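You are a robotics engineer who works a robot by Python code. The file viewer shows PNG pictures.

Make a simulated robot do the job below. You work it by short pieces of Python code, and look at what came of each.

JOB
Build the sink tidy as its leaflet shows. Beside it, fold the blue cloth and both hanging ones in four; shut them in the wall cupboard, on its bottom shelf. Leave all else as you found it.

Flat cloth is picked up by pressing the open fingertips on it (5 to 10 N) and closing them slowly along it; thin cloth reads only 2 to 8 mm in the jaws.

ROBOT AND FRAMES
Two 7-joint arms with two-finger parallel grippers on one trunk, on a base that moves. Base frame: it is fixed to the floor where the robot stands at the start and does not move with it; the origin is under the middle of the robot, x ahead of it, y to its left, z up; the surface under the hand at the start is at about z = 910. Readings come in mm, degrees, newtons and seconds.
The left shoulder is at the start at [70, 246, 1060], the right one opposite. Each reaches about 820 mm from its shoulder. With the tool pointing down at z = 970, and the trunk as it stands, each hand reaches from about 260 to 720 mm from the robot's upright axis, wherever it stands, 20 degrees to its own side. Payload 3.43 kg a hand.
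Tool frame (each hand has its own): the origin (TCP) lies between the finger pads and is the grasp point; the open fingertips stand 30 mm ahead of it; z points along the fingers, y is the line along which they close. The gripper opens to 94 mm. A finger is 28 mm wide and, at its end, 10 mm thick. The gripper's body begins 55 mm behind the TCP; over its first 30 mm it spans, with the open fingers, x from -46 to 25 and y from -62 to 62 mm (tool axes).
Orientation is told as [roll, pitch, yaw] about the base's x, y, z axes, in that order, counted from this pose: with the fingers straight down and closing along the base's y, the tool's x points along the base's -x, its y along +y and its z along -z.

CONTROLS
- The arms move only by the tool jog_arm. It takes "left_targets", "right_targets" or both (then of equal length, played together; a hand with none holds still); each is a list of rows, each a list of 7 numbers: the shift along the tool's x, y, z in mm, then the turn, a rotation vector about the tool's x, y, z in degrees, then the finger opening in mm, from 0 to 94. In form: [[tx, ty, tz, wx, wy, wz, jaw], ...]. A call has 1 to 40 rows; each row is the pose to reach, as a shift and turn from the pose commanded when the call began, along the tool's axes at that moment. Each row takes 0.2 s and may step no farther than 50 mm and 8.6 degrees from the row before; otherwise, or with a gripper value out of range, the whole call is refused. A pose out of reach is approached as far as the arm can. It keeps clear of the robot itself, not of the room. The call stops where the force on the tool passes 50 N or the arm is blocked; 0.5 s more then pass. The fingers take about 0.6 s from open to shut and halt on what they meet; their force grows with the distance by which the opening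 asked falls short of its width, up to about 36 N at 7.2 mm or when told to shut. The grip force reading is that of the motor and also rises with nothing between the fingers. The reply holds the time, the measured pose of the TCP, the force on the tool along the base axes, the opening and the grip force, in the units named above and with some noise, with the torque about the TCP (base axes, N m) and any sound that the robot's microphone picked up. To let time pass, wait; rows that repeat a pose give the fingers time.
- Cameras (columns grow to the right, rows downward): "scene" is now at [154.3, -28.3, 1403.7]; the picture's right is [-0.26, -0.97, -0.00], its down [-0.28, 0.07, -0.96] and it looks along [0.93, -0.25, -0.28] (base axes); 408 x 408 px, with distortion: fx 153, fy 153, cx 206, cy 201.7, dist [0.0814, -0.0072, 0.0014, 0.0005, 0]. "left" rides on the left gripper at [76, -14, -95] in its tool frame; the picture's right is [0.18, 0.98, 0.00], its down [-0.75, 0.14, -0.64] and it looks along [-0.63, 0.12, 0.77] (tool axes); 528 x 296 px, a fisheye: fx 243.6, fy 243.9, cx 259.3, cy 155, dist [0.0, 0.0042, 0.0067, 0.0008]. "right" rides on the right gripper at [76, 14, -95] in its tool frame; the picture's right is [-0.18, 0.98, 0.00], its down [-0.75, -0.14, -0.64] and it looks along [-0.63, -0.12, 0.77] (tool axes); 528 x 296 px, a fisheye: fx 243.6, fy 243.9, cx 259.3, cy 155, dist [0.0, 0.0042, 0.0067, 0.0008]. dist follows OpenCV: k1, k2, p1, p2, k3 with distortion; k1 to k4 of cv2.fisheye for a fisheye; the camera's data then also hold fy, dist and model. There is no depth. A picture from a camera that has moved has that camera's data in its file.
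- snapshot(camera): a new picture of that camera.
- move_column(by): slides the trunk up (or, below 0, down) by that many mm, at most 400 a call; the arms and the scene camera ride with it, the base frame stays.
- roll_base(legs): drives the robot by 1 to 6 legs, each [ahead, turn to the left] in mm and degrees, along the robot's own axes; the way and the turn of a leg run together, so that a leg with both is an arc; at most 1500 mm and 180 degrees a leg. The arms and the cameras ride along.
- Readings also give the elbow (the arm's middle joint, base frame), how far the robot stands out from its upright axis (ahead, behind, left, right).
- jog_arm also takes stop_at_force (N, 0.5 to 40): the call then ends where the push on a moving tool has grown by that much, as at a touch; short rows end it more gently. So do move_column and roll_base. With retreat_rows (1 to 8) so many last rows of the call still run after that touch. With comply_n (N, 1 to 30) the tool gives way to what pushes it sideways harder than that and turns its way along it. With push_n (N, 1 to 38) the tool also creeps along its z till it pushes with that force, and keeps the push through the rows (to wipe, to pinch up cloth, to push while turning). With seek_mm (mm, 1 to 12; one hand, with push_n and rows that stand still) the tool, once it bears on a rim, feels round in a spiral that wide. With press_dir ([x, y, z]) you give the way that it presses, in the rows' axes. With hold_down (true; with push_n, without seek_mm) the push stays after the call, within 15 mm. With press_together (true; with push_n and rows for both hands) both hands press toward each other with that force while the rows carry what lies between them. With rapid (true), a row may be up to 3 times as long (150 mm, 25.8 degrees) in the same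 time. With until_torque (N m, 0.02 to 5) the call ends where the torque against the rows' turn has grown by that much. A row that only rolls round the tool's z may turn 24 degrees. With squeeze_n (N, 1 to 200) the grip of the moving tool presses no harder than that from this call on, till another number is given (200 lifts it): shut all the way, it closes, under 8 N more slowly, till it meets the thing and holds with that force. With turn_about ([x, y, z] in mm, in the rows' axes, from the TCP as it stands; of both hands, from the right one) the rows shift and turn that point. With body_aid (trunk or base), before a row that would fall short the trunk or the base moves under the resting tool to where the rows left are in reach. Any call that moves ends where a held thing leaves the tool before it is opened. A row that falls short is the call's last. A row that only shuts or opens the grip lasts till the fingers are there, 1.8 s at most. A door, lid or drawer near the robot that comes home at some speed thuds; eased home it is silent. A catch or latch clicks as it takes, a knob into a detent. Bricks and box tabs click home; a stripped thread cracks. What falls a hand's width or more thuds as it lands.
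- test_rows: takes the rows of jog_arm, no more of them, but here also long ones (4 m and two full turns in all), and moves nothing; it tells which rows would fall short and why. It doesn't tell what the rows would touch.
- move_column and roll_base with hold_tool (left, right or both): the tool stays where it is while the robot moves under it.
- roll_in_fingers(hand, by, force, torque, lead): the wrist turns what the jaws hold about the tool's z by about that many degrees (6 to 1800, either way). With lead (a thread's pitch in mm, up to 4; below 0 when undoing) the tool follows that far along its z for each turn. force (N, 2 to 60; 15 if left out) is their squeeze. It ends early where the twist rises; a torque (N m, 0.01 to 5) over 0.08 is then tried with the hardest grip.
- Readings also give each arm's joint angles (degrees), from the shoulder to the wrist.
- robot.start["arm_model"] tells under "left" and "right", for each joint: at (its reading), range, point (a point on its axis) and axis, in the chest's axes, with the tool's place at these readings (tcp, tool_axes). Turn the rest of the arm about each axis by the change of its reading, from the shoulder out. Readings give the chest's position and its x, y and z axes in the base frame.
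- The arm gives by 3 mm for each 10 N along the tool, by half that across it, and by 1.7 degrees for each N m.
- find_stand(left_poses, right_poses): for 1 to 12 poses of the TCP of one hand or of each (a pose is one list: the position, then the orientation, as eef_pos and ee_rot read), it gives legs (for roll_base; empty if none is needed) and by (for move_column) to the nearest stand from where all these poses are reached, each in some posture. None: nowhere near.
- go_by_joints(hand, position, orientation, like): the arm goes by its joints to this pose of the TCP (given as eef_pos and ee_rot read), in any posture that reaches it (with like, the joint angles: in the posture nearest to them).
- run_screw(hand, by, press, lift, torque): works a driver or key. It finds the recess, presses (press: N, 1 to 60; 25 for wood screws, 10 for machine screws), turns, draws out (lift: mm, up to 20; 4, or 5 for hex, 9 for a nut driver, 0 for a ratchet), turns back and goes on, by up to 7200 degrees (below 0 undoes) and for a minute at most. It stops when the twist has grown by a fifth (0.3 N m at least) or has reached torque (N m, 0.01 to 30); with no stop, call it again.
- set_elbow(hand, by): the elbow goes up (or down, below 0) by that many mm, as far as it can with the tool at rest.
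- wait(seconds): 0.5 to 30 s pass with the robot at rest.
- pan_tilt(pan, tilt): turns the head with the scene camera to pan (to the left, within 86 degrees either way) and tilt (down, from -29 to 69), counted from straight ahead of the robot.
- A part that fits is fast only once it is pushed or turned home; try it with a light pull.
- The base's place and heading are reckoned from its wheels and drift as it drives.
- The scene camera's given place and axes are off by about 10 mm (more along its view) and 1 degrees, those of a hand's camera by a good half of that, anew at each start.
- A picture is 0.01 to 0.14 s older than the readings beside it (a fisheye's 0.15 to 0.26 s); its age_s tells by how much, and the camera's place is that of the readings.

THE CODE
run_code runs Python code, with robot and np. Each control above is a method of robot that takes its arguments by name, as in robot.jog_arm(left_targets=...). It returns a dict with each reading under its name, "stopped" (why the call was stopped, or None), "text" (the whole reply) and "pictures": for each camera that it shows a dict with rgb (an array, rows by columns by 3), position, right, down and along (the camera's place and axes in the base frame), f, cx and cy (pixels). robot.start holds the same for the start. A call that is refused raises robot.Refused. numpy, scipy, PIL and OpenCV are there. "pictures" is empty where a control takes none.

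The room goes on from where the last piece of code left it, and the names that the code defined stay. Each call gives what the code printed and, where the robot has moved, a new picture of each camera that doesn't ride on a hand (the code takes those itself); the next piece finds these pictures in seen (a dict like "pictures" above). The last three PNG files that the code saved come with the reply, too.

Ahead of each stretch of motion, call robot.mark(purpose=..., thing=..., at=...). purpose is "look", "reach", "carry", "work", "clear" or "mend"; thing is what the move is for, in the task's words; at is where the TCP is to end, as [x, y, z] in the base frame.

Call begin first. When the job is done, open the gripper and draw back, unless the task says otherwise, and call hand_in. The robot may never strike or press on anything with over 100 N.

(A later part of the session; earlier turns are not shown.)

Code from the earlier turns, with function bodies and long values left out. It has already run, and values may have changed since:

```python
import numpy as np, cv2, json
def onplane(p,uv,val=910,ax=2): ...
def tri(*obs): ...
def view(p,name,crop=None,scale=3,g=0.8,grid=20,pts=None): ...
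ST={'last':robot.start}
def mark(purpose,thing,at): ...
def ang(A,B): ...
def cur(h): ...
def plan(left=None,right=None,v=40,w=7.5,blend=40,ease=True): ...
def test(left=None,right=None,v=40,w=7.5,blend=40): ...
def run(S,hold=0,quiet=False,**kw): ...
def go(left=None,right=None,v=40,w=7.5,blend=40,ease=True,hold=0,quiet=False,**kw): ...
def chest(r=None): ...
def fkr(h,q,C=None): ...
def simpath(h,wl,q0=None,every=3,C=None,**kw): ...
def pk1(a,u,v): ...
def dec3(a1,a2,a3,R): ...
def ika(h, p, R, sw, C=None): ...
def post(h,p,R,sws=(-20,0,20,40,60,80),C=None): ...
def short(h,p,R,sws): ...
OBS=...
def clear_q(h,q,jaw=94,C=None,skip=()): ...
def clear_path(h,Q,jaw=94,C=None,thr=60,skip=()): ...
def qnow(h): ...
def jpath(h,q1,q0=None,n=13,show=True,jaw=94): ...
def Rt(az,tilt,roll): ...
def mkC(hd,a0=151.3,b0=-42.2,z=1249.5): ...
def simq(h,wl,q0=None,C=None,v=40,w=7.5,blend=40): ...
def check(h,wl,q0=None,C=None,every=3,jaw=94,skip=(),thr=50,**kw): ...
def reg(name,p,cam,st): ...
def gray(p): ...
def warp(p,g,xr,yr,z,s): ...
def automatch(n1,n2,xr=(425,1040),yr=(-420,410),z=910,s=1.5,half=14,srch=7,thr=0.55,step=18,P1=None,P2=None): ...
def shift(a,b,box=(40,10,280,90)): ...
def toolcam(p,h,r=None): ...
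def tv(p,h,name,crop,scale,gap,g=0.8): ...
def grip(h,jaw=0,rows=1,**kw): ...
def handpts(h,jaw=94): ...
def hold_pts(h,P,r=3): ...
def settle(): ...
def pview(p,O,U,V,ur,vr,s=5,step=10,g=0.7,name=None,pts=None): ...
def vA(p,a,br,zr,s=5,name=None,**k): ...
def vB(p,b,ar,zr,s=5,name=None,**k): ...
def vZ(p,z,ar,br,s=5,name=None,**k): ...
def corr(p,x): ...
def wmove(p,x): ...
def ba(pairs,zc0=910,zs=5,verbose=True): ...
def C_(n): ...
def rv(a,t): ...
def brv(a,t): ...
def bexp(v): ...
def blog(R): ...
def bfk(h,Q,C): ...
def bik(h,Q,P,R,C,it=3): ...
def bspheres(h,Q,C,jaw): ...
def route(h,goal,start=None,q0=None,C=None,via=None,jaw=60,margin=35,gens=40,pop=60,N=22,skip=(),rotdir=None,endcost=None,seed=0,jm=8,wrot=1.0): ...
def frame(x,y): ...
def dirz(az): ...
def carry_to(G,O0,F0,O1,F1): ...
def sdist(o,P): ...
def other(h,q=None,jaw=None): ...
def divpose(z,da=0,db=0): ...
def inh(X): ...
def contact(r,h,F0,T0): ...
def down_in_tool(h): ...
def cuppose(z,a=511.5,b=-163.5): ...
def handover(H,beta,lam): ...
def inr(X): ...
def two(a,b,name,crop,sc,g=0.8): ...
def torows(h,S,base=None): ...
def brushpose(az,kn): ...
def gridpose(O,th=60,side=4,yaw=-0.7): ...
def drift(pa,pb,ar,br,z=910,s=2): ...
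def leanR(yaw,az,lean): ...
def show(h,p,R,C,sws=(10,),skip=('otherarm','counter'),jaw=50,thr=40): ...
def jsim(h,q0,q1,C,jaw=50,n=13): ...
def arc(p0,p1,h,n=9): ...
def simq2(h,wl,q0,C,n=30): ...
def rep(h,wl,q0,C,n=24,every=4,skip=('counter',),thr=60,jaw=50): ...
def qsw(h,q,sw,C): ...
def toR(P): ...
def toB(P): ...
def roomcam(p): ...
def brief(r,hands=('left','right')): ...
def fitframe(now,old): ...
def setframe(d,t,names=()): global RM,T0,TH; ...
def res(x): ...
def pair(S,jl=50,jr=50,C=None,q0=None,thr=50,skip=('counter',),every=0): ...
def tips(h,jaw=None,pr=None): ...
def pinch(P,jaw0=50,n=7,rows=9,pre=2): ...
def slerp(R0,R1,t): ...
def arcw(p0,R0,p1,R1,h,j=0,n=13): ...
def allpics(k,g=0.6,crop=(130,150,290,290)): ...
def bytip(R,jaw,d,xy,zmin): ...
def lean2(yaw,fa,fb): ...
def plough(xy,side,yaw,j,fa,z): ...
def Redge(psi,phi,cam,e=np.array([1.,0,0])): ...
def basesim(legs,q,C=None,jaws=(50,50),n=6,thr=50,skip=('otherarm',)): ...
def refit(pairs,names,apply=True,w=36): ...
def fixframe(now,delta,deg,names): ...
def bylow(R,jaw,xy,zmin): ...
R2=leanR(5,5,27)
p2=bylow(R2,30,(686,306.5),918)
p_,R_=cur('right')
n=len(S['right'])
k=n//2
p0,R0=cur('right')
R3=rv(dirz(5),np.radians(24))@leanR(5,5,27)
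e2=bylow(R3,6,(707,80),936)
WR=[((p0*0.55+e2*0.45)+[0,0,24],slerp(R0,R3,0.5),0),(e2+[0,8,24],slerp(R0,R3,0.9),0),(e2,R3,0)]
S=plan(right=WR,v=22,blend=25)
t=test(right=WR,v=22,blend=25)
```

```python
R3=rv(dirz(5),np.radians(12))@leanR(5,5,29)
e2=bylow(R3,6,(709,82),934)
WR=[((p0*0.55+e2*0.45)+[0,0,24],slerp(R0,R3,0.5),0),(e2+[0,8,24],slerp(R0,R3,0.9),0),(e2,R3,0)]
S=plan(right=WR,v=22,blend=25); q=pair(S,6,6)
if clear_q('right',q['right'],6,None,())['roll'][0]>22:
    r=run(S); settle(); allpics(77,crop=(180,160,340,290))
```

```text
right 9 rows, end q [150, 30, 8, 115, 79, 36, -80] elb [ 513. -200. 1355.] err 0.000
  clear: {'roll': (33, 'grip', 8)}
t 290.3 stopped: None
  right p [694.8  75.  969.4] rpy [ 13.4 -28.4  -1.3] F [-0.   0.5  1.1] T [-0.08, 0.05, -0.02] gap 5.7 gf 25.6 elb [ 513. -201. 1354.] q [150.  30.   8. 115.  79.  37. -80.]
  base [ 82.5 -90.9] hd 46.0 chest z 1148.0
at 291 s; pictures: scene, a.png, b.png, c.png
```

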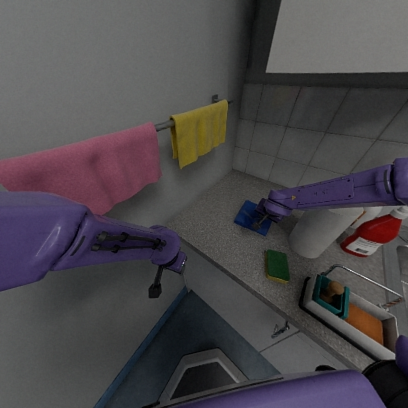

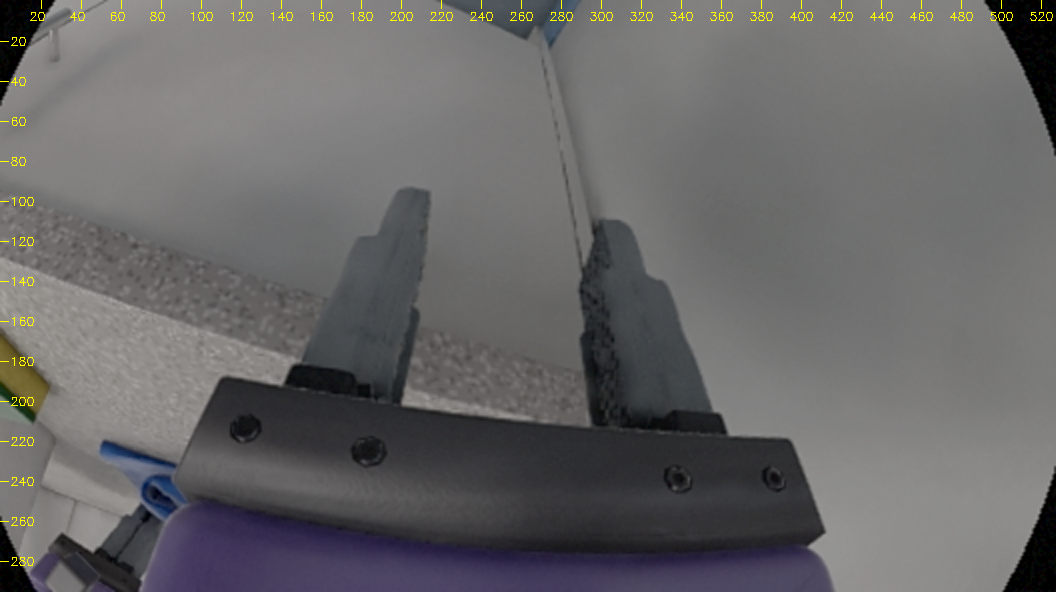

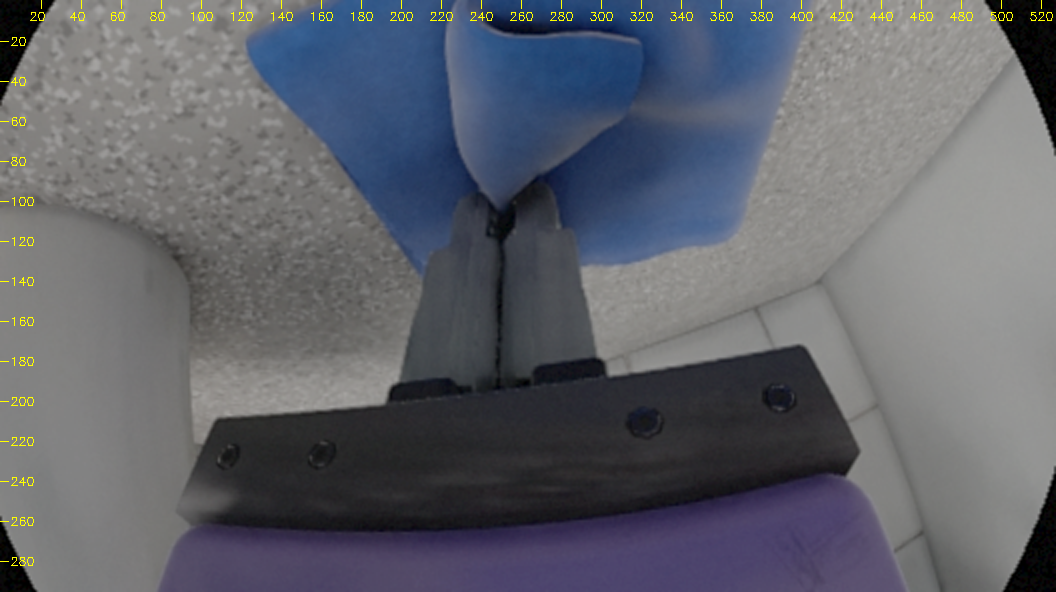

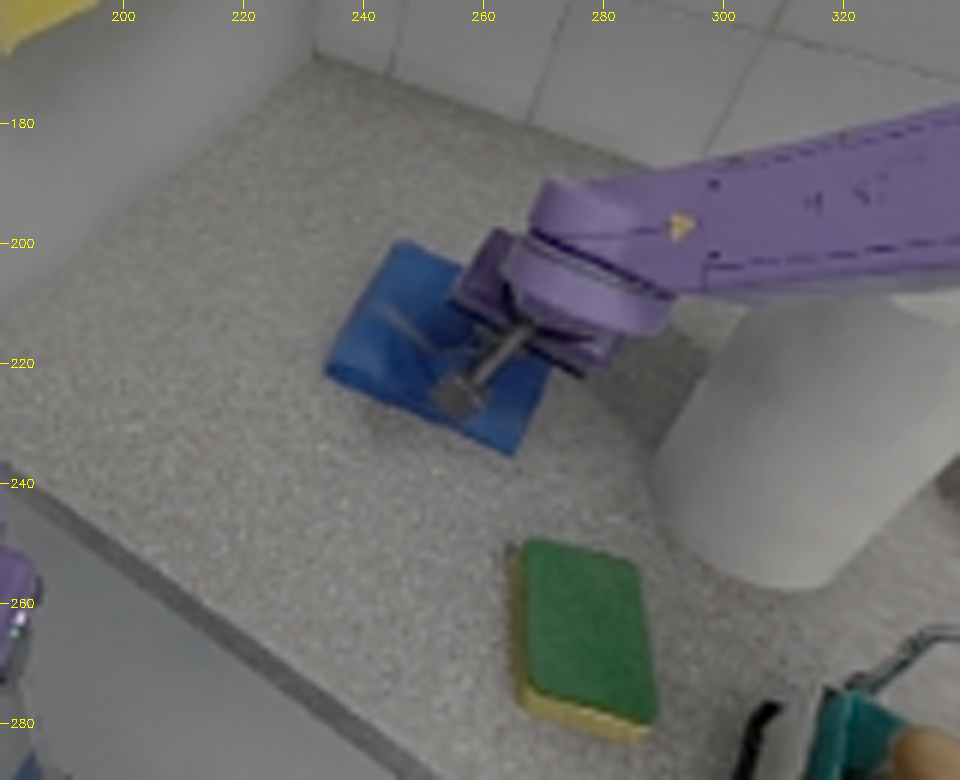

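```python
print(onplane(C_('s77'),[(233.5,222),(245.5,199.5),(265,235.5)],920),onplane(C_('r77'),[(392,40),(375,100),(366,120),(122,20),(210,135)],920))
p0,R0=cur('right')
mark('clear','blue cloth',p0+[-10,-5,60])
r=run({'right':[(p0,R0,26),(p0+[0,-2,4],R0,44),(p0+[-2,-6,22],R0,44),(p0+[-6,-8,45],R0,44),(p0+[-10,-5,60],R0,44)]}); settle(); settle()
allpics(78,crop=(180,160,340,290))
vZ(C_('r78'),920,(590,830),(-10,230),s=4,name='a.png',g=0.5,step=10)
```

```text
[[617.2 173.7 920. ]
 [786.4 199.9 920. ]
 [632.3  36.1 920. ]] [[694.4 191.4 920. ]
 [779.1 207.3 920. ]
 [821.7 211.4 920. ]
 [635.4  33.  920. ]
 [755.6  44.3 920. ]]
t 292.7 stopped: None
  right p [ 685.3   70.4 1029.1] rpy [ 13.3 -28.4  -1.2] F [ 0.2 -0.3  1.1] T [-0.0, 0.07, -0.02] gap 43.8 gf 0.1 elb [ 491. -235. 1373.] q [160.  32.   9. 117.  88.  44. -94.]
  base [ 82.5 -90.9] hd 46.0 chest z 1148.0
at 294 s; pictures: scene, b.png, c.png, a.png
```

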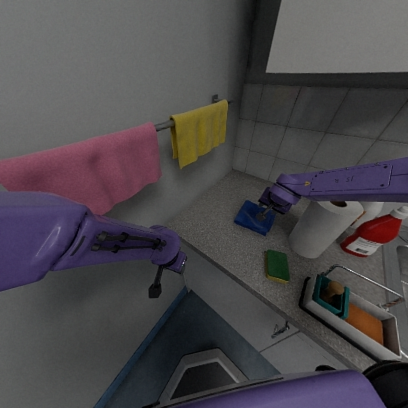

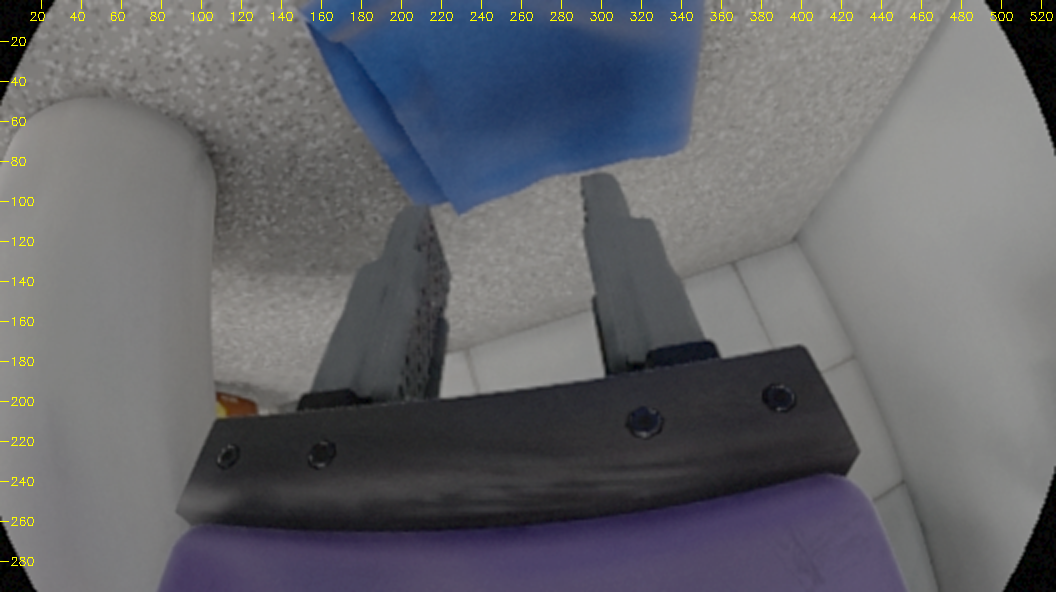

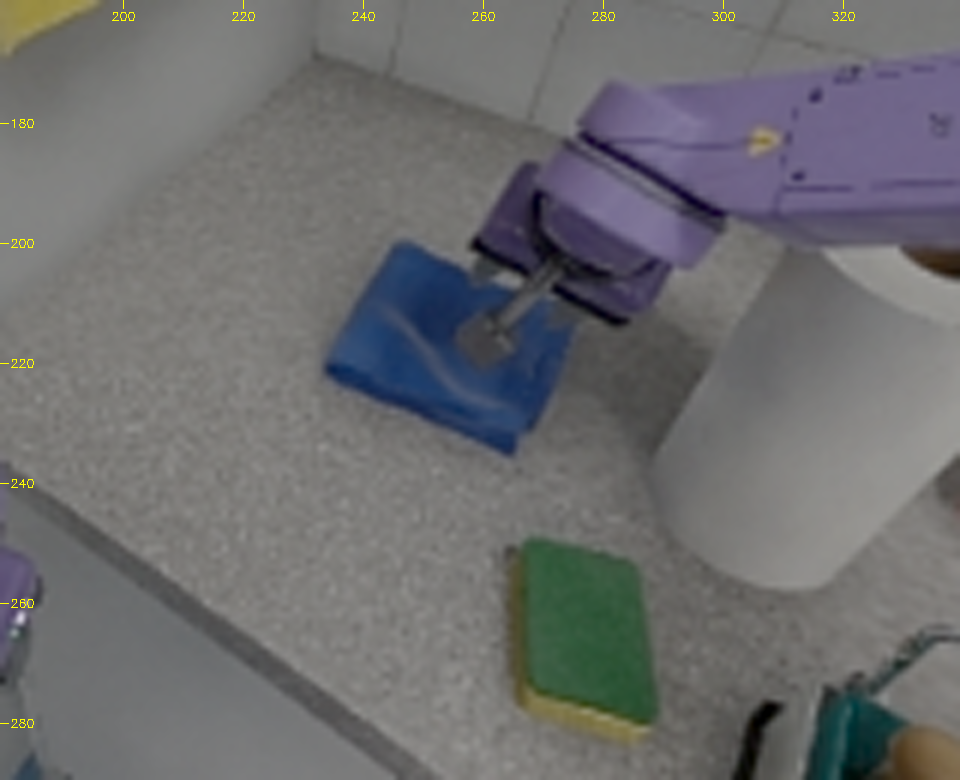

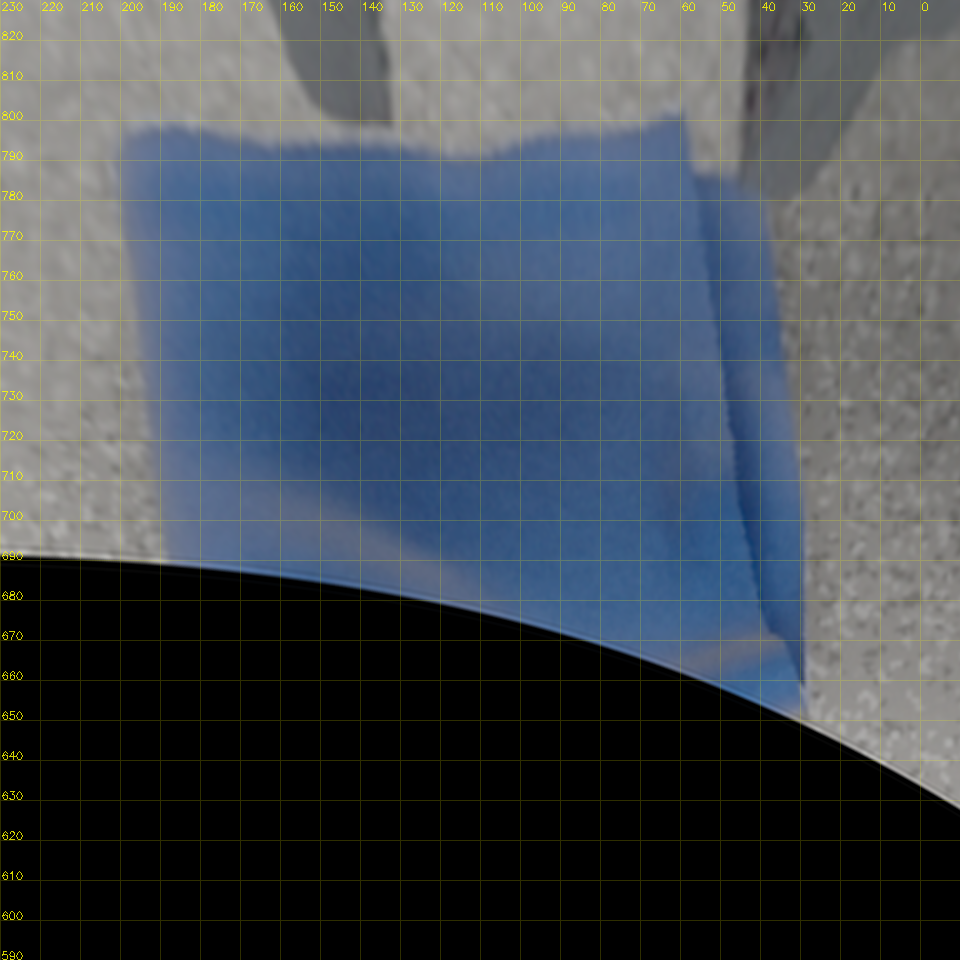

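```python
OBS['yellow']=('box',[488,328,1196],[762,410,1352]); OBS['pink']=('box',[60,325,1195],[432,410,1350]); OBS['rail']=('box',[40,342,1322],[860,410,1346])
OBS['blue']=('box',[615,25,900],[790,198,938]); OBS.pop('otherarm',None); OBS['leftwall']=('box',[-900,411,0],[1200,600,2500])
RyL=Redge(42,42,1); RyR=Redge(30,42,1)
tL=np.array([513,342,1222.]); tR=np.array([736,344,1223.])
gL=tL-30*RyL[:,2]; gR=tR-30*RyR[:,2]
preL=gL+[-4,-12,-52]; preR=gR+[-4,-12,-52]
WL=route('left',(preL,RyL,52),gens=80,jm=12,wrot=2,margin=28,jaw=52)
check('left',WL+[(gL,RyL,52)],blend=15,jaw=52,thr=50)
for sd in (0,1):
    WR=route('right',(preR,RyR,52),gens=80,jm=12,wrot=2,margin=30,jaw=52,seed=sd,endcost=lambda Q,pts:np.maximum(Q[:,4]-20,0)**2/500)
    check('right',WR+[(gR,RyR,52)],blend=15,jaw=52,thr=50); globals()['WR%d'%sd]=WR
```

```text
route cost 9.9
  2 [345. 250. 964.] [158, -4, 27, 128, -8, -6, 13] elb [  68.  204. 1406.] 
  5 [ 384.  266. 1006.] [158, 3, 26, 131, -13, 17, 9] elb [  48.  228. 1406.] 
  8 [ 416.  278. 1052.] [155, 3, 27, 132, -18, 45, 4] elb [  53.  238. 1400.] 
  11 [ 437.  286. 1085.] [149, -1, 28, 130, -26, 77, -1] elb [  87.  243. 1381.] 
  14 [ 459.  298. 1115.] [141, -7, 30, 121, -29, 104, -3] elb [ 131.  238. 1354.] 
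  17 [ 490.  317. 1169.] [137, -11, 33, 106, -25, 117, -5] elb [ 153.  231. 1336.] 
  19 [ 493.  325. 1207.] [140, -6, 36, 106, -24, 110, -5] elb [ 131.  242. 1351.] 
  clear: {'leftwall': (40, 'finger', 19), 'yellow': (-10, 'finger', 19), 'pink': (7, 'grip', 19), 'rail': (43, 'upper', 19)}
route cost 10.0
  2 [ 701.  110. 1051.] [158, 23, 10, 115, 75, 38, -89] elb [ 476. -197. 1385.] 
  5 [ 715.  149. 1074.] [155, 18, 10, 114, 47, 36, -75] elb [ 468. -169. 1388.] 
  8 [ 721.  179. 1092.] [151, 17, 11, 114, 15, 48, -68] elb [ 476. -152. 1378.] 
  11 [ 724.  212. 1108.] [144, 9, 9, 110, -6, 66, -68] elb [ 471. -104. 1363.] 
  14 [ 724.  254. 1127.] [135, -2, 4, 100, -18, 84, -74] elb [ 456.  -42. 1332.] 
  17 [ 719.  300. 1148.] [124, -12, -3, 84, -21, 97, -86] elb [ 443.    8. 1282.] 
  20 [ 721.  325. 1206.] [126, -12, -3, 77, -20, 91, -87] elb [ 438.    5. 1292.] 
  clear: {'leftwall': (39, 'finger', 20), 'yellow': (-9, 'finger', 20), 'roll': (38, 'grip', 0)}
route cost 10.0
  2 [ 700.  110. 1051.] [158, 23, 10, 115, 75, 38, -89] elb [ 476. -197. 1385.] 
  5 [ 714.  149. 1074.] [155, 18, 10, 114, 47, 36, -75] elb [ 467. -169. 1388.] 
  8 [ 720.  179. 1093.] [151, 17, 11, 114, 15, 48, -68] elb [ 475. -152. 1378.] 
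  11 [ 724.  212. 1109.] [144, 9, 9, 110, -7, 66, -68] elb [ 471. -104. 1364.] 
  14 [ 724.  253. 1127.] [135, -2, 4, 100, -18, 84, -74] elb [ 457.  -42. 1332.] 
  17 [ 719.  300. 1148.] [124, -12, -3, 84, -22, 97, -86] elb [ 443.    8. 1282.] 
  20 [ 721.  325. 1206.] [126, -12, -3, 77, -20, 91, -87] elb [ 439.    5. 1292.] 
  clear: {'leftwall': (39, 'finger', 20), 'yellow': (-9, 'finger', 20), 'roll': (38, 'grip', 0)}
at 294 s; pictures: none, as the robot has not moved
```

```python
LAST={}
_pair=pair
def safe(S,jl=50,jr=50,C=None,q0=None,skip=('counter',),need=10,arms=15,show=0,ok=()):
    """model check of a planned run; True if clear"""
    C=C or chest(); Q={}; good=True
    for h in S:
        q=np.array(qnow(h) if q0 is None else q0[h],float)[None]; Q[h]=[]; emax=0; best={}
        for i,(p,R,j) in enumerate(S[h]):
            q,e=bik(h,q,p[None],R[None],C); q,e=bik(h,q,p[None],R[None],C); Q[h].append(q[0]); emax=max(emax,e[0])
            for k,(d,n) in clear_q(h,q[0],max(j,6),C,skip+('otherarm',)).items():
                if k not in best or d<best[k][0]: best[k]=(round(d),n,i)
            if show and i%show==show-1: print('   ',i,np.round(p),np.round(q[0]).astype(int).tolist(),'elb',np.round(fkr(h,q[0],C)[2][3]))
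        print(h,len(Q[h]),'rows, end q',np.round(Q[h][-1]).astype(int).tolist(),'elb',np.round(fkr(h,Q[h][-1],C)[2][3]),'err %.3f'%emax,{k:v for k,v in best.items() if v[0]<45})
        good&=emax<0.01 and all(v[0]>=need for k,v in best.items() if k not in ok)
    n=len(list(S.values())[0])
    for h in ('left','right'):
        if h not in Q: Q[h]=[np.array(qnow(h) if q0 is None or h not in q0 else q0[h],float)]*n
    m=[]
    for a,b in zip(Q['left'],Q['right']):
        X,r1,_,_=bspheres('left',a[None],C,jl); Y,r2,_,_=bspheres('right',b[None],C,jr)
        m.append((np.linalg.norm(X[0][:,None]-Y[0][None],axis=2)-r1[:,None]-r2[None]).min())
    print('  arms apart',round(min(m)),'at',int(np.argmin(m))); good&=min(m)>=arms
    LAST.update({h:Q[h][-1] for h in Q})
    if q0 is None:
        T={h:(s if len(s)<=40 else [s[i] for i in np.linspace(0,len(s)-1,40).round().astype(int)]) for h,s in S.items()}
        t=robot.test_rows(**{h+'_targets':torows(h,s) for h,s in T.items()})['text']; print('  ',t[:300]); good&='short' not in t
    return bool(good)
S=plan(left=WL,right=WR0,blend=15)
if safe(S):
    mark('reach','yellow cloth',gL)
    r=run(S); settle(); allpics(79,crop=(140,80,290,230))
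```

```text
left 20 rows, end q [136, -13, 32, 106, -26, 119, -5] elb [ 161.  227. 1329.] err 0.000 {'yellow': (12, 'finger', 19), 'pink': (27, 'upper', 13)}
right 20 rows, end q [121, -13, -6, 79, -22, 99, -89] elb [ 441.   18. 1268.] err 0.000 {'yellow': (11, 'finger', 19), 'roll': (38, 'grip', 0)}
  arms apart 43 at 19
   every row is in reach
t 298.2 stopped: None
  left p [ 488.5  312.9 1155.4] rpy [-123.8  -26.6  146.2] F [-3.8  1.5 -0.8] T [0.11, 0.01, -0.45] gap 52.6 gf 0.0 elb [ 157.  239. 1326.] q [134. -11.  34. 106. -29. 120.  -8.]
  right p [ 717.3  311.9 1155. ] rpy [-128.3  -19.6  156.6] F [-5.2 -2.   2.4] T [-0.29, 0.53, -0.3] gap 52.8 gf 0.1 elb [ 450.   11. 1270.] q [121. -11.  -3.  79. -24. 100. -92.]
  base [ 82.5 -90.9] hd 46.0 chest z 1148.5
at 299 s; pictures: scene, a.png, b.png, c.png
```

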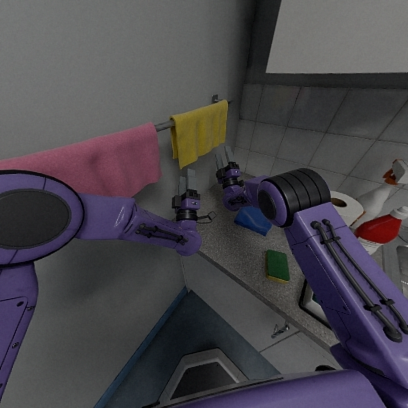

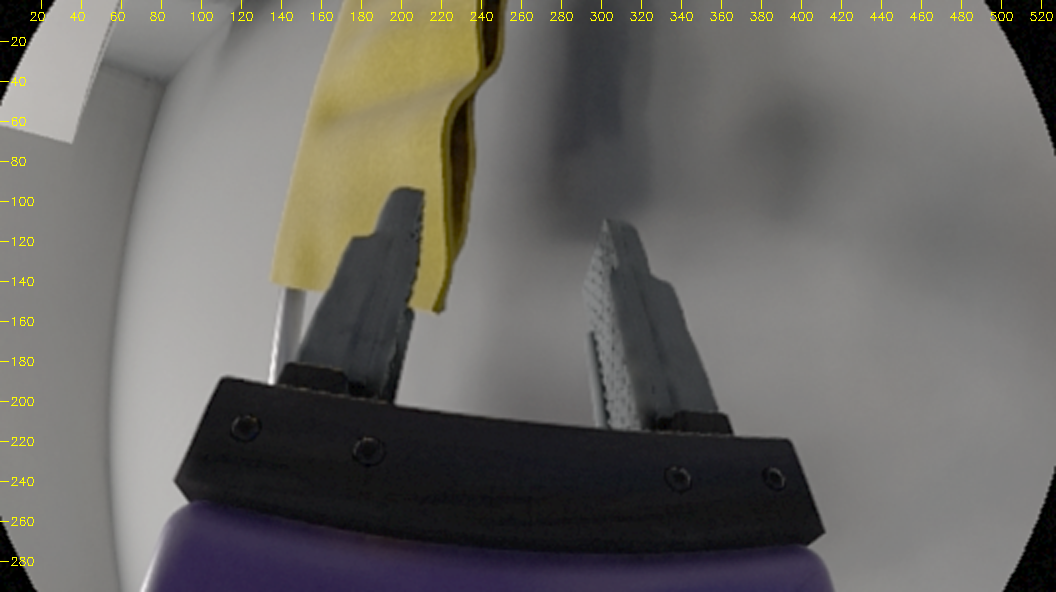

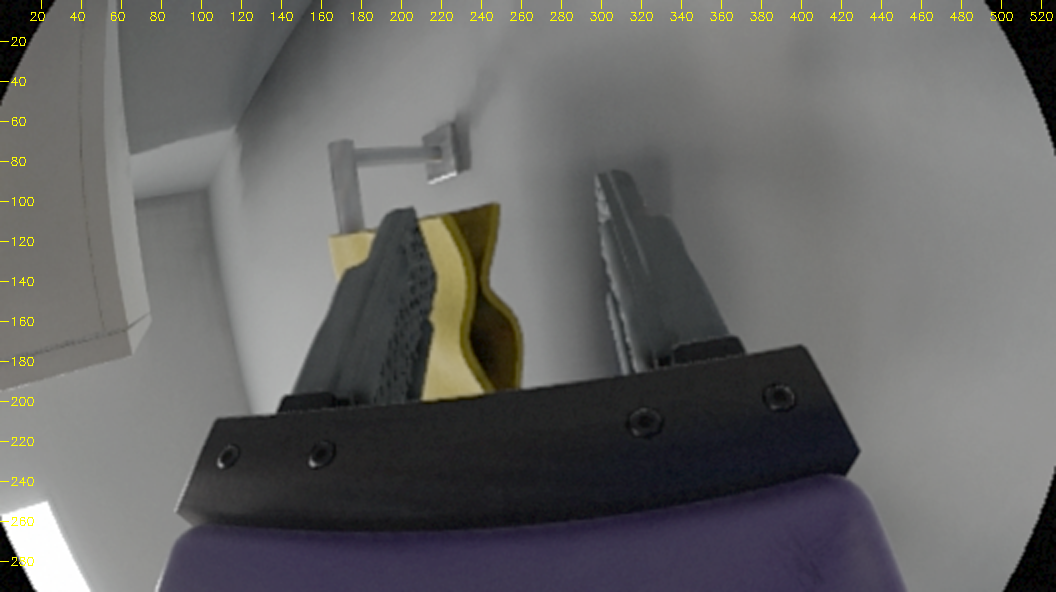

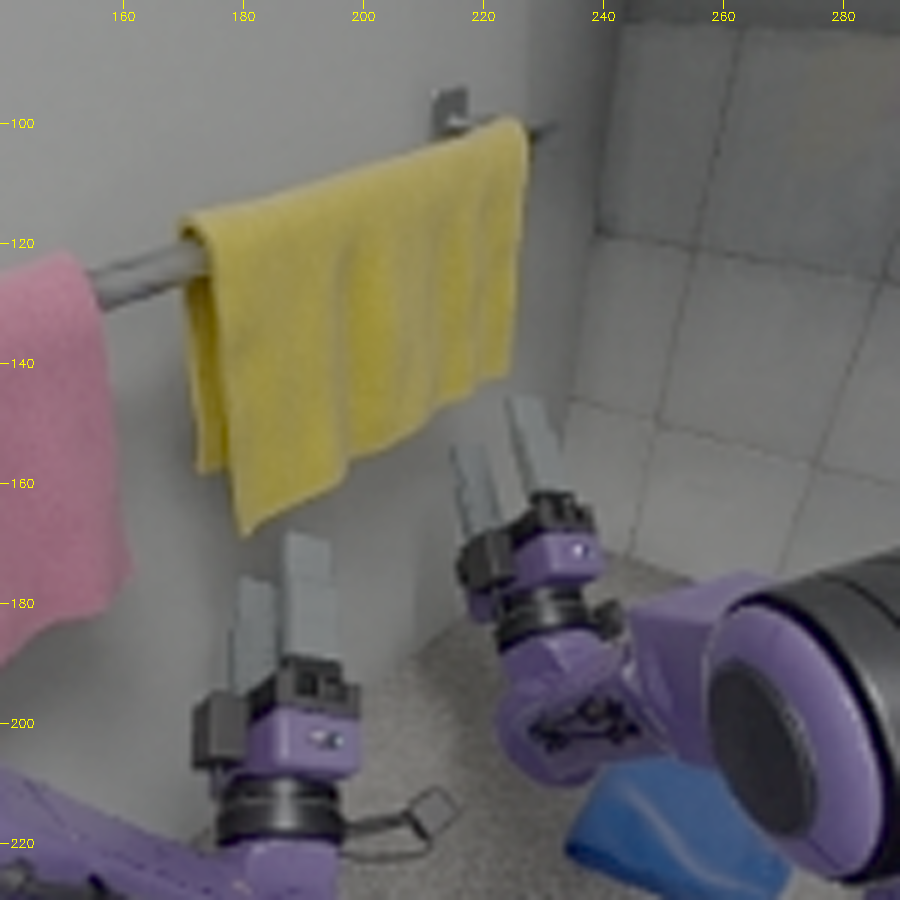

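```python
sD=C_('s79'); l,rr=C_('l79'),C_('r79')
print('near',tri((l,(219.5,155)),(sD,(180.2,169))))
print('far',tri((rr,(221,107)),(sD,(224.3,142))))
print('far back',onplane(rr,[(248,101),(242,135),(259,175)],1227))
for z in (1197,1203):
    print(z,onplane(l,[(219.5,155),(224,120),(223,90),(223,62),(238,38)],z)); print(onplane(rr,[(222,107),(233,125),(237,145),(233,170),(244,194)],z))
view(l,'a.png',crop=(180,0,300,170),scale=6,grid=10); view(rr,'b.png',crop=(190,80,300,210),scale=7,grid=10)
```

```text
near (array([ 486.5,  331.8, 1199.1]), [[-1.1, -2.2], [-0.4, 0.3]])
far (array([ 740.9,  326.2, 1204.5]), [[-2.8, -1.4], [-0.5, 0.3]])
far back [[ 743.7  372.8 1227. ]
 [ 715.5  360.1 1227. ]
 [ 676.8  371.6 1227. ]]
1197 [[ 485.   331.  1197. ]
 [ 508.9  330.4 1197. ]
 [ 528.5  324.8 1197. ]
 [ 547.4  320.1 1197. ]
 [ 571.8  330.1 1197. ]]
[[ 739.   324.1 1197. ]
 [ 725.9  330.6 1197. ]
 [ 712.   331.1 1197. ]
 [ 696.2  324.2 1197. ]
 [ 677.1  329.7 1197. ]]
1203 [[ 485.2  337.2 1203. ]
 [ 510.3  336.5 1203. ]
 [ 530.9  330.6 1203. ]
 [ 550.8  325.6 1203. ]
 [ 576.4  336.1 1203. ]]
[[ 739.5  328.2 1203. ]
 [ 725.8  335.  1203. ]
 [ 711.2  335.5 1203. ]
 [ 694.7  328.3 1203. ]
 [ 674.8  334.  1203. ]]
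at 299 s; pictures: a.png, b.png
```

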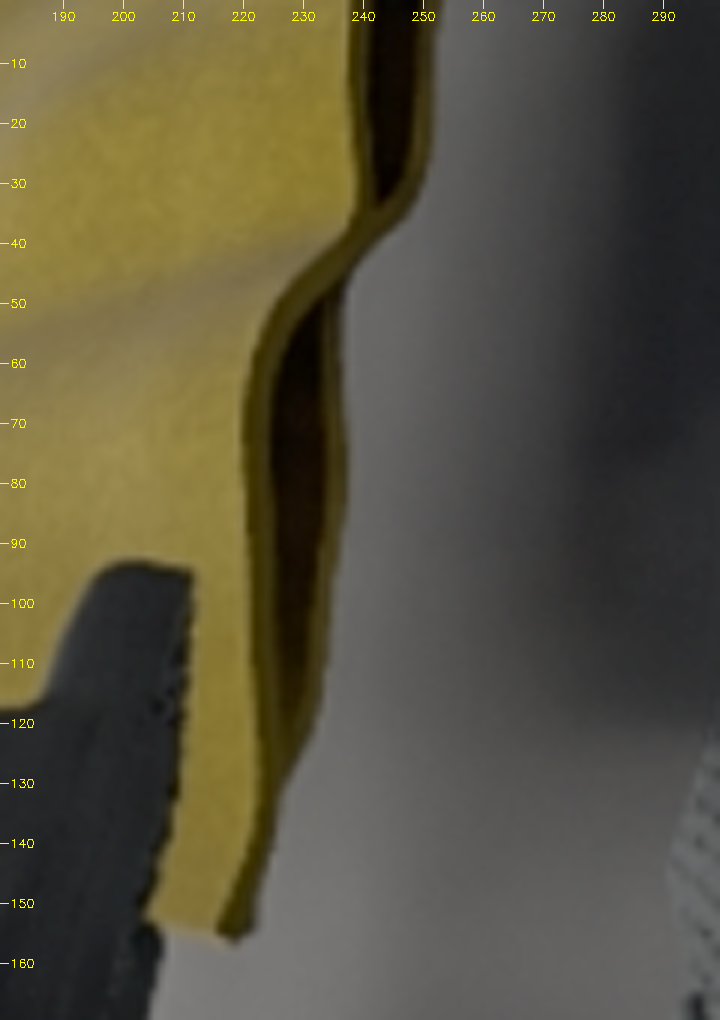

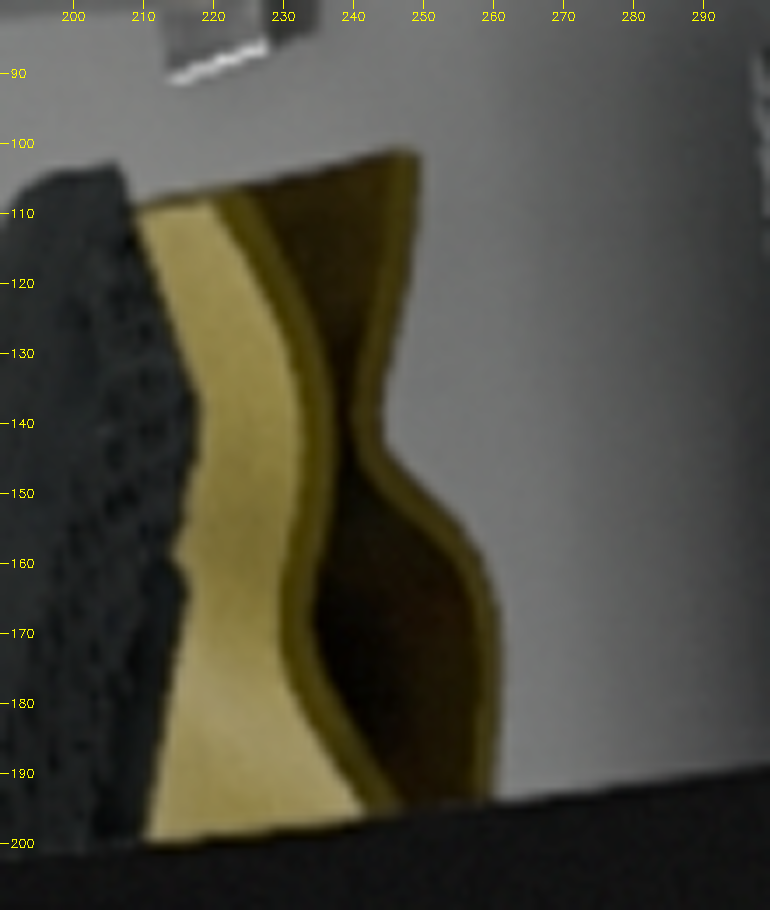

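```python
tL=np.array([514,338,1222.]); tR=np.array([724,339,1225.])
gL=tL-30*RyL[:,2]; gR=tR-30*RyR[:,2]
S=plan(left=[(gL+[0,-3,-22],RyL,52),(gL,RyL,46)],right=[(gR+[0,-3,-22],RyR,52),(gR,RyR,46)],v=20,blend=10)
if safe(S,ok=('yellow','pink')):
    r=run(S); settle(); allpics(80,crop=(140,80,290,230))
```

```text
left 5 rows, end q [138, -5, 38, 106, -26, 111, -9] elb [ 129.  252. 1347.] err 0.000 {'yellow': (-12, 'finger', 4), 'pink': (11, 'grip', 4), 'rail': (32, 'upper', 4)}
right 5 rows, end q [128, -10, 0, 81, -23, 93, -90] elb [ 439.   -2. 1303.] err 0.000 {'yellow': (-14, 'finger', 4)}
  arms apart 40 at 2
   every row is in reach
t 300.5 stopped: None
  left p [ 494.3  322.2 1206.8] rpy [-123.8  -26.6  146.2] F [-3.   1.1 -1. ] T [0.09, -0.05, -0.37] gap 45.6 gf 0.0 elb [ 129.  252. 1347.] q [138.  -5.  38. 106. -26. 111.  -8.]
  right p [ 709.4  319.8 1207.2] rpy [-127.8  -19.8  157. ] F [-4.6 -1.4  2.4] T [-0.25, 0.48, -0.3] gap 45.8 gf 0.1 elb [ 438.   -2. 1303.] q [129. -11.  -0.  81. -22.  93. -90.]
  base [ 82.5 -90.9] hd 46.0 chest z 1148.5
at 301 s; pictures: scene, a.png, b.png, c.png
```

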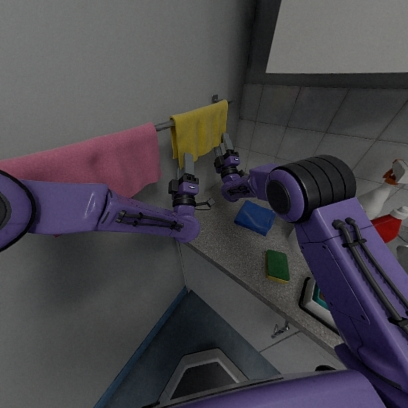

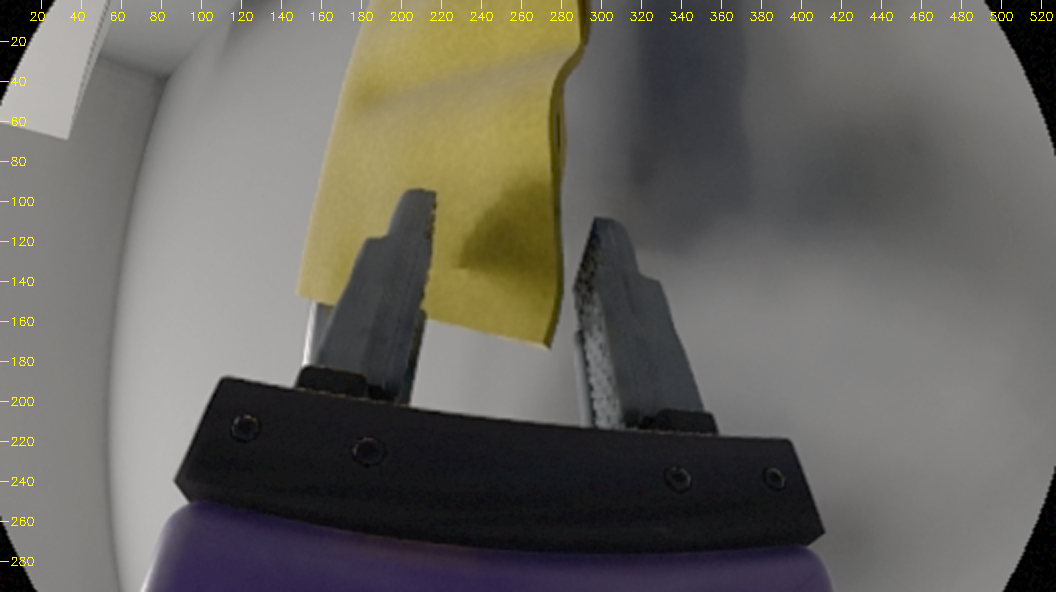

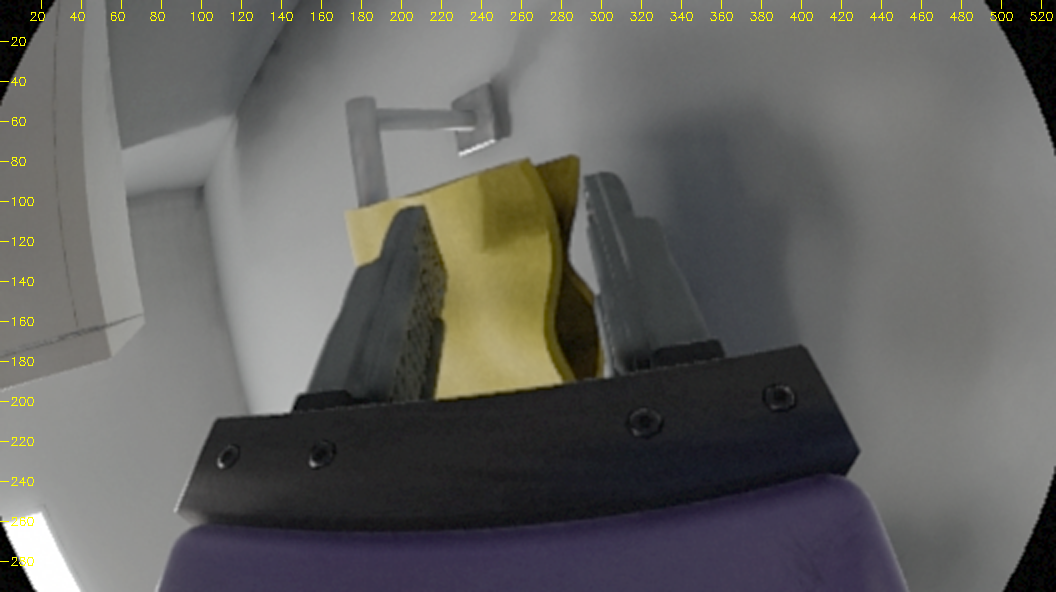

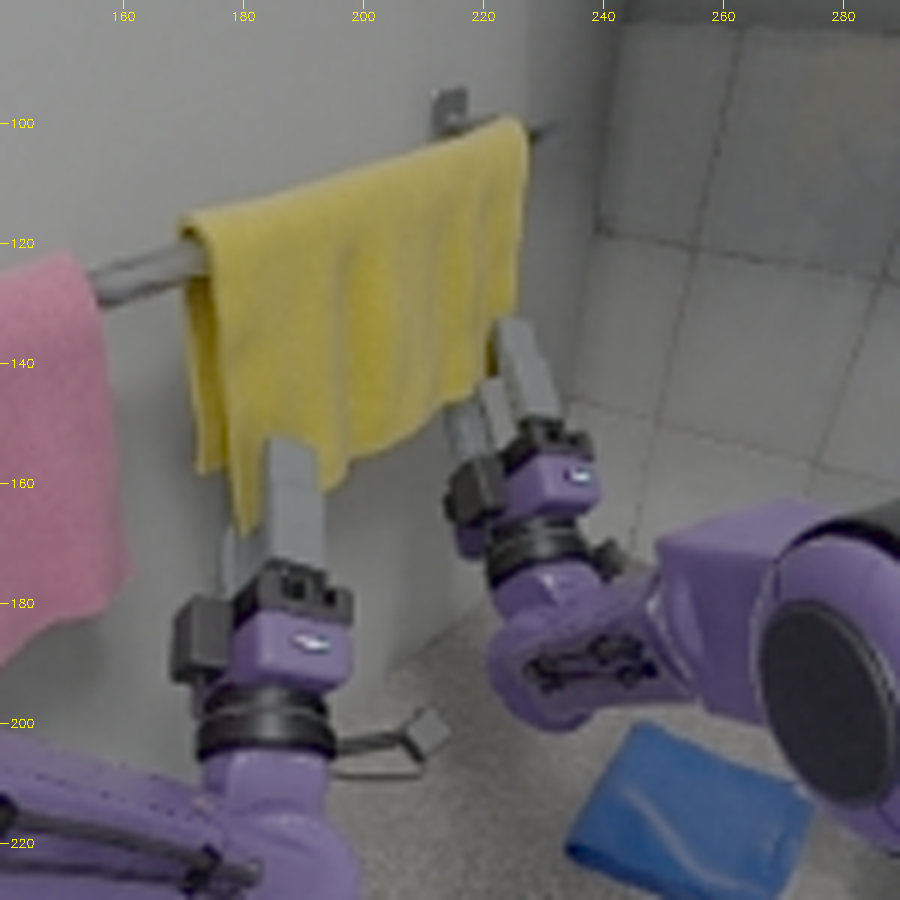

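```python
print(tri((C_('l79'),(219.5,155)),(C_('l80'),(273,173))),tri((C_('r79'),(222,107)),(C_('r80'),(263,80))))
r=run({h:[cur(h)+(22,),cur(h)+(0,)] for h in ('left','right')}); settle(); brief(ST['last']); allpics(81,crop=(140,80,290,230))
```

```text
(array([ 484.8,  336.9, 1202.8]), [[-0.2, 0.5], [0.2, -0.7]]) (array([ 739.3,  329.3, 1204.4]), [[0.2, 0.3], [-0.2, -0.4]])
t 302.1 stopped: None
  left p [ 494.1  322.1 1206.5] rpy [-123.8  -26.6  146.2] F [-3.   0.9 -1.1] T [0.09, -0.05, -0.35] gap 7.1 gf 20.6 elb [ 129.  252. 1347.] q [138.  -5.  38. 106. -26. 111.  -8.]
  right p [ 709.7  320.  1207.7] rpy [-127.8  -19.8  157. ] F [-4.6 -1.4  2.7] T [-0.3, 0.51, -0.31] gap 5.0 gf 36.2 elb [ 438.   -2. 1303.] q [129. -10.  -0.  81. -22.  93. -90.]
  base [ 82.5 -90.9] hd 46.0 chest z 1148.5
t 303.0 stopped: None
  left p [ 494.1  322.1 1206.5] rpy [-123.8  -26.6  146.2] F [-2.8  1.  -1.1] T [0.1, -0.06, -0.35] gap 7.1 gf 20.2 elb [ 129.  252. 1347.] q [138.  -5.  38. 106. -26. 111.  -8.]
  right p [ 709.7  320.  1207.7] rpy [-127.8  -19.8  157. ] F [-4.4 -1.3  2.7] T [-0.28, 0.48, -0.3] gap 5.0 gf 36.3 elb [ 438.   -2. 1303.] q [129. -10.  -0.  81. -22.  93. -90.]
  base [ 82.5 -90.9] hd 46.0 chest z 1148.5
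at 303 s; pictures: scene, a.png, b.png, c.png
```

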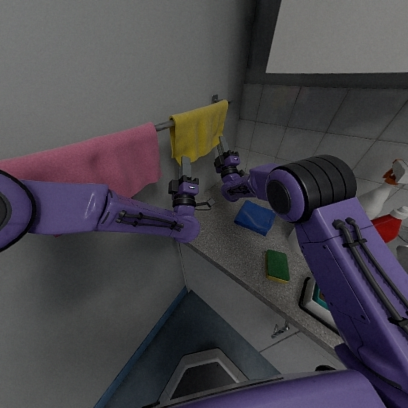

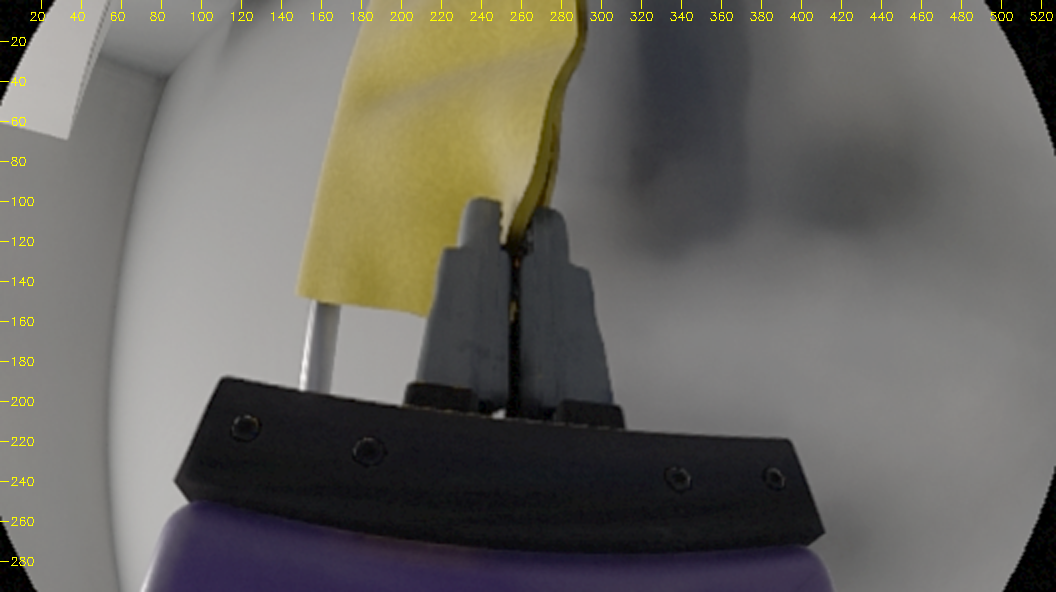

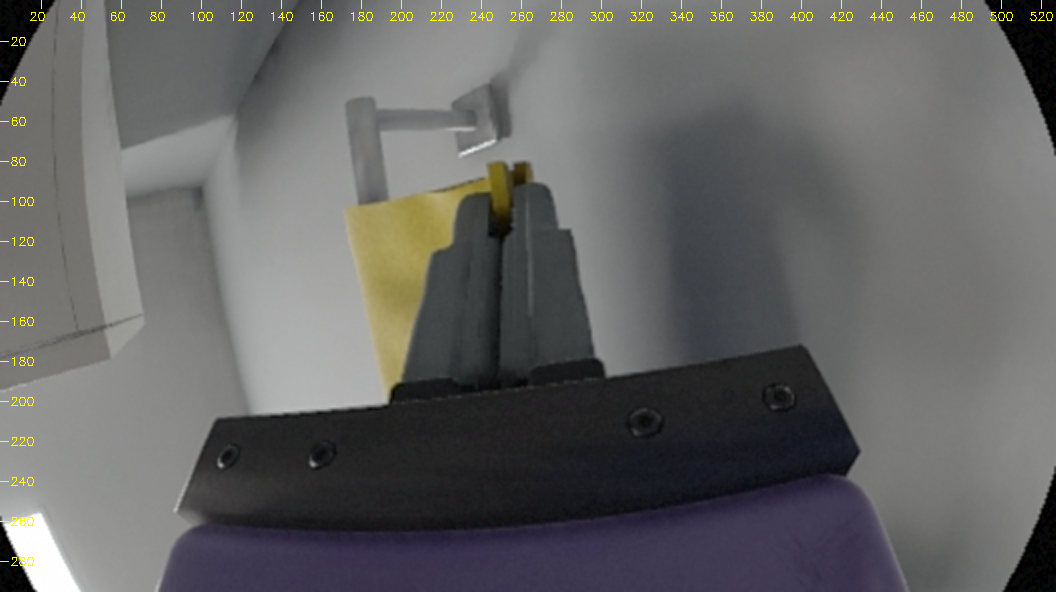

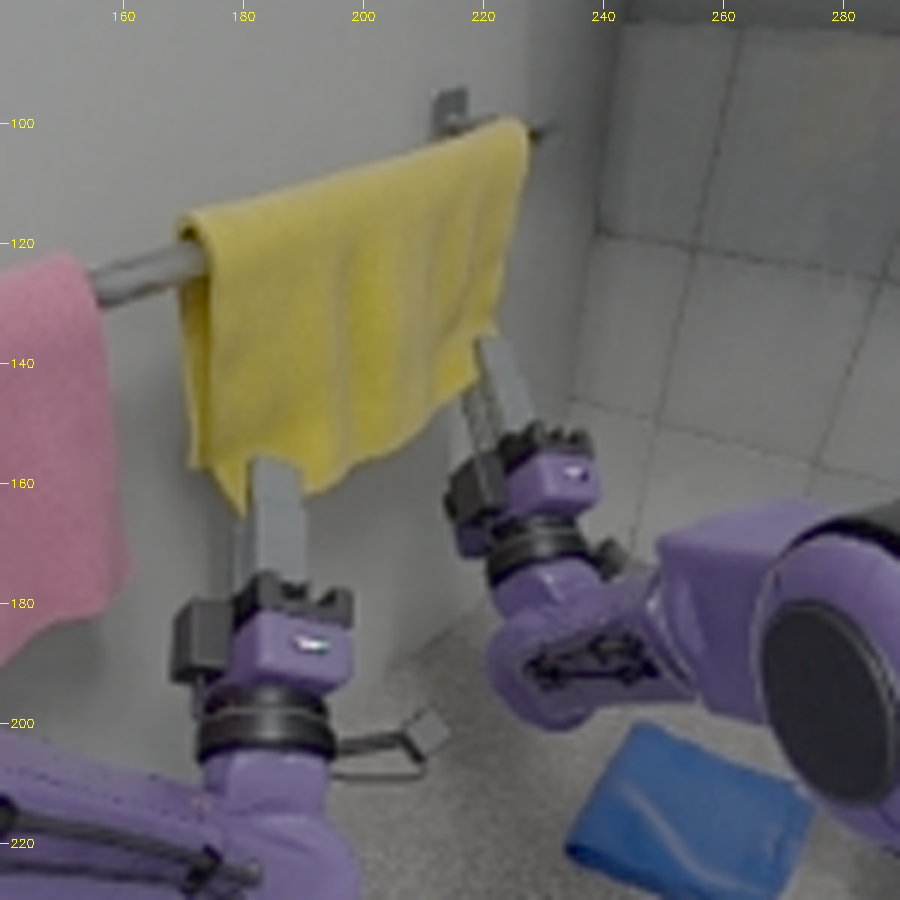

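```python
YEL=OBS.pop('yellow')
def ypose(b,z,phi,da=0,sp=0):
    RL,RR=Redge(42,phi,1),Redge(30,phi,1)
    return (np.array([514+da-sp/2,b,z])-30*RL[:,2],RL,0),(np.array([724+da+sp/2,b+1,z+3])-30*RR[:,2],RR,0)
def both(ws,**k):
    return plan(left=[w[0] for w in ws],right=[w[1] for w in ws],**k)
A=[ypose(280,1220,35,0,4),ypose(190,1228,8,4,12)]
B=[ypose(205,1178,-12,8,12),ypose(345,1045,-45,8,12)]
Cc=[ypose(305,980,-58,8,12),ypose(250,936,-70,8,12)]
S=both(A+B+Cc,v=25,blend=15); safe(S,6,6,show=3)
```

```text
2 [ 492.  261. 1208.] [140, -7, 48, 109, -17, 115, -12] elb [ 133.  234. 1354.]
    5 [ 492.  190. 1221.] [138, -6, 66, 107, -3, 117, -16] elb [ 136.  234. 1352.]
    8 [ 495.  180. 1193.] [128, -3, 76, 105, 4, 117, -11] elb [ 146.  265. 1322.]
    11 [ 496.  229. 1145.] [117, 7, 78, 107, 5, 109, -4] elb [ 133.  324. 1273.]
    14 [ 496.  284. 1099.] [106, 17, 81, 108, 7, 98, 0] elb [ 104.  370. 1221.]
    17 [ 496.  321. 1046.] [95, 25, 86, 106, 13, 86, 4] elb [  78.  394. 1169.]
    20 [496. 279. 987.] [86, 23, 88, 106, 14, 83, 12] elb [  85.  390. 1128.]
    23 [496. 242. 957.] [80, 21, 90, 106, 15, 81, 17] elb [  92.  383. 1102.]
left 24 rows, end q [80, 21, 90, 106, 15, 81, 17] elb [  92.  383. 1102.] err 0.000 {'leftwall': (-41, 'upper', 17), 'pink': (-90, 'upper', 13), 'rail': (-9, 'upper', 10)}
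    2 [ 711.  259. 1209.] [139, -10, -5, 98, -29, 94, -87] elb [ 422.  -29. 1344.]
    5 [ 717.  189. 1223.] [155, -8, -14, 113, -42, 78, -78] elb [ 390.  -82. 1396.]
    8 [ 722.  177. 1197.] [159, -10, -18, 113, -53, 58, -67] elb [ 369.  -89. 1405.]
    11 [ 723.  225. 1150.] [152, -15, -15, 104, -56, 40, -58] elb [ 370.  -54. 1385.]
    14 [ 723.  281. 1105.] [144, -14, -9, 91, -66, 20, -44] elb [ 393.  -31. 1360.]
    17 [ 723.  320. 1053.] [133, -18, -11, 76, -125, 15, 17] elb [ 401.    7. 1317.]
    20 [723. 279. 994.] [129, -23, -17, 79, -138, 20, 24] elb [ 391.   24. 1298.]
    23 [723. 242. 963.] [129, -23, -17, 82, -151, 21, 31] elb [ 392.   25. 1295.]
right 24 rows, end q [129, -23, -17, 82, -151, 21, 31] elb [ 392.   25. 1295.] err 0.000 {'roll': (36, 'wrist', 6), 'blue': (32, 'grip', 23)}
  arms apart 28 at 6
   every row is in reach
at 303 s; pictures: scene
```

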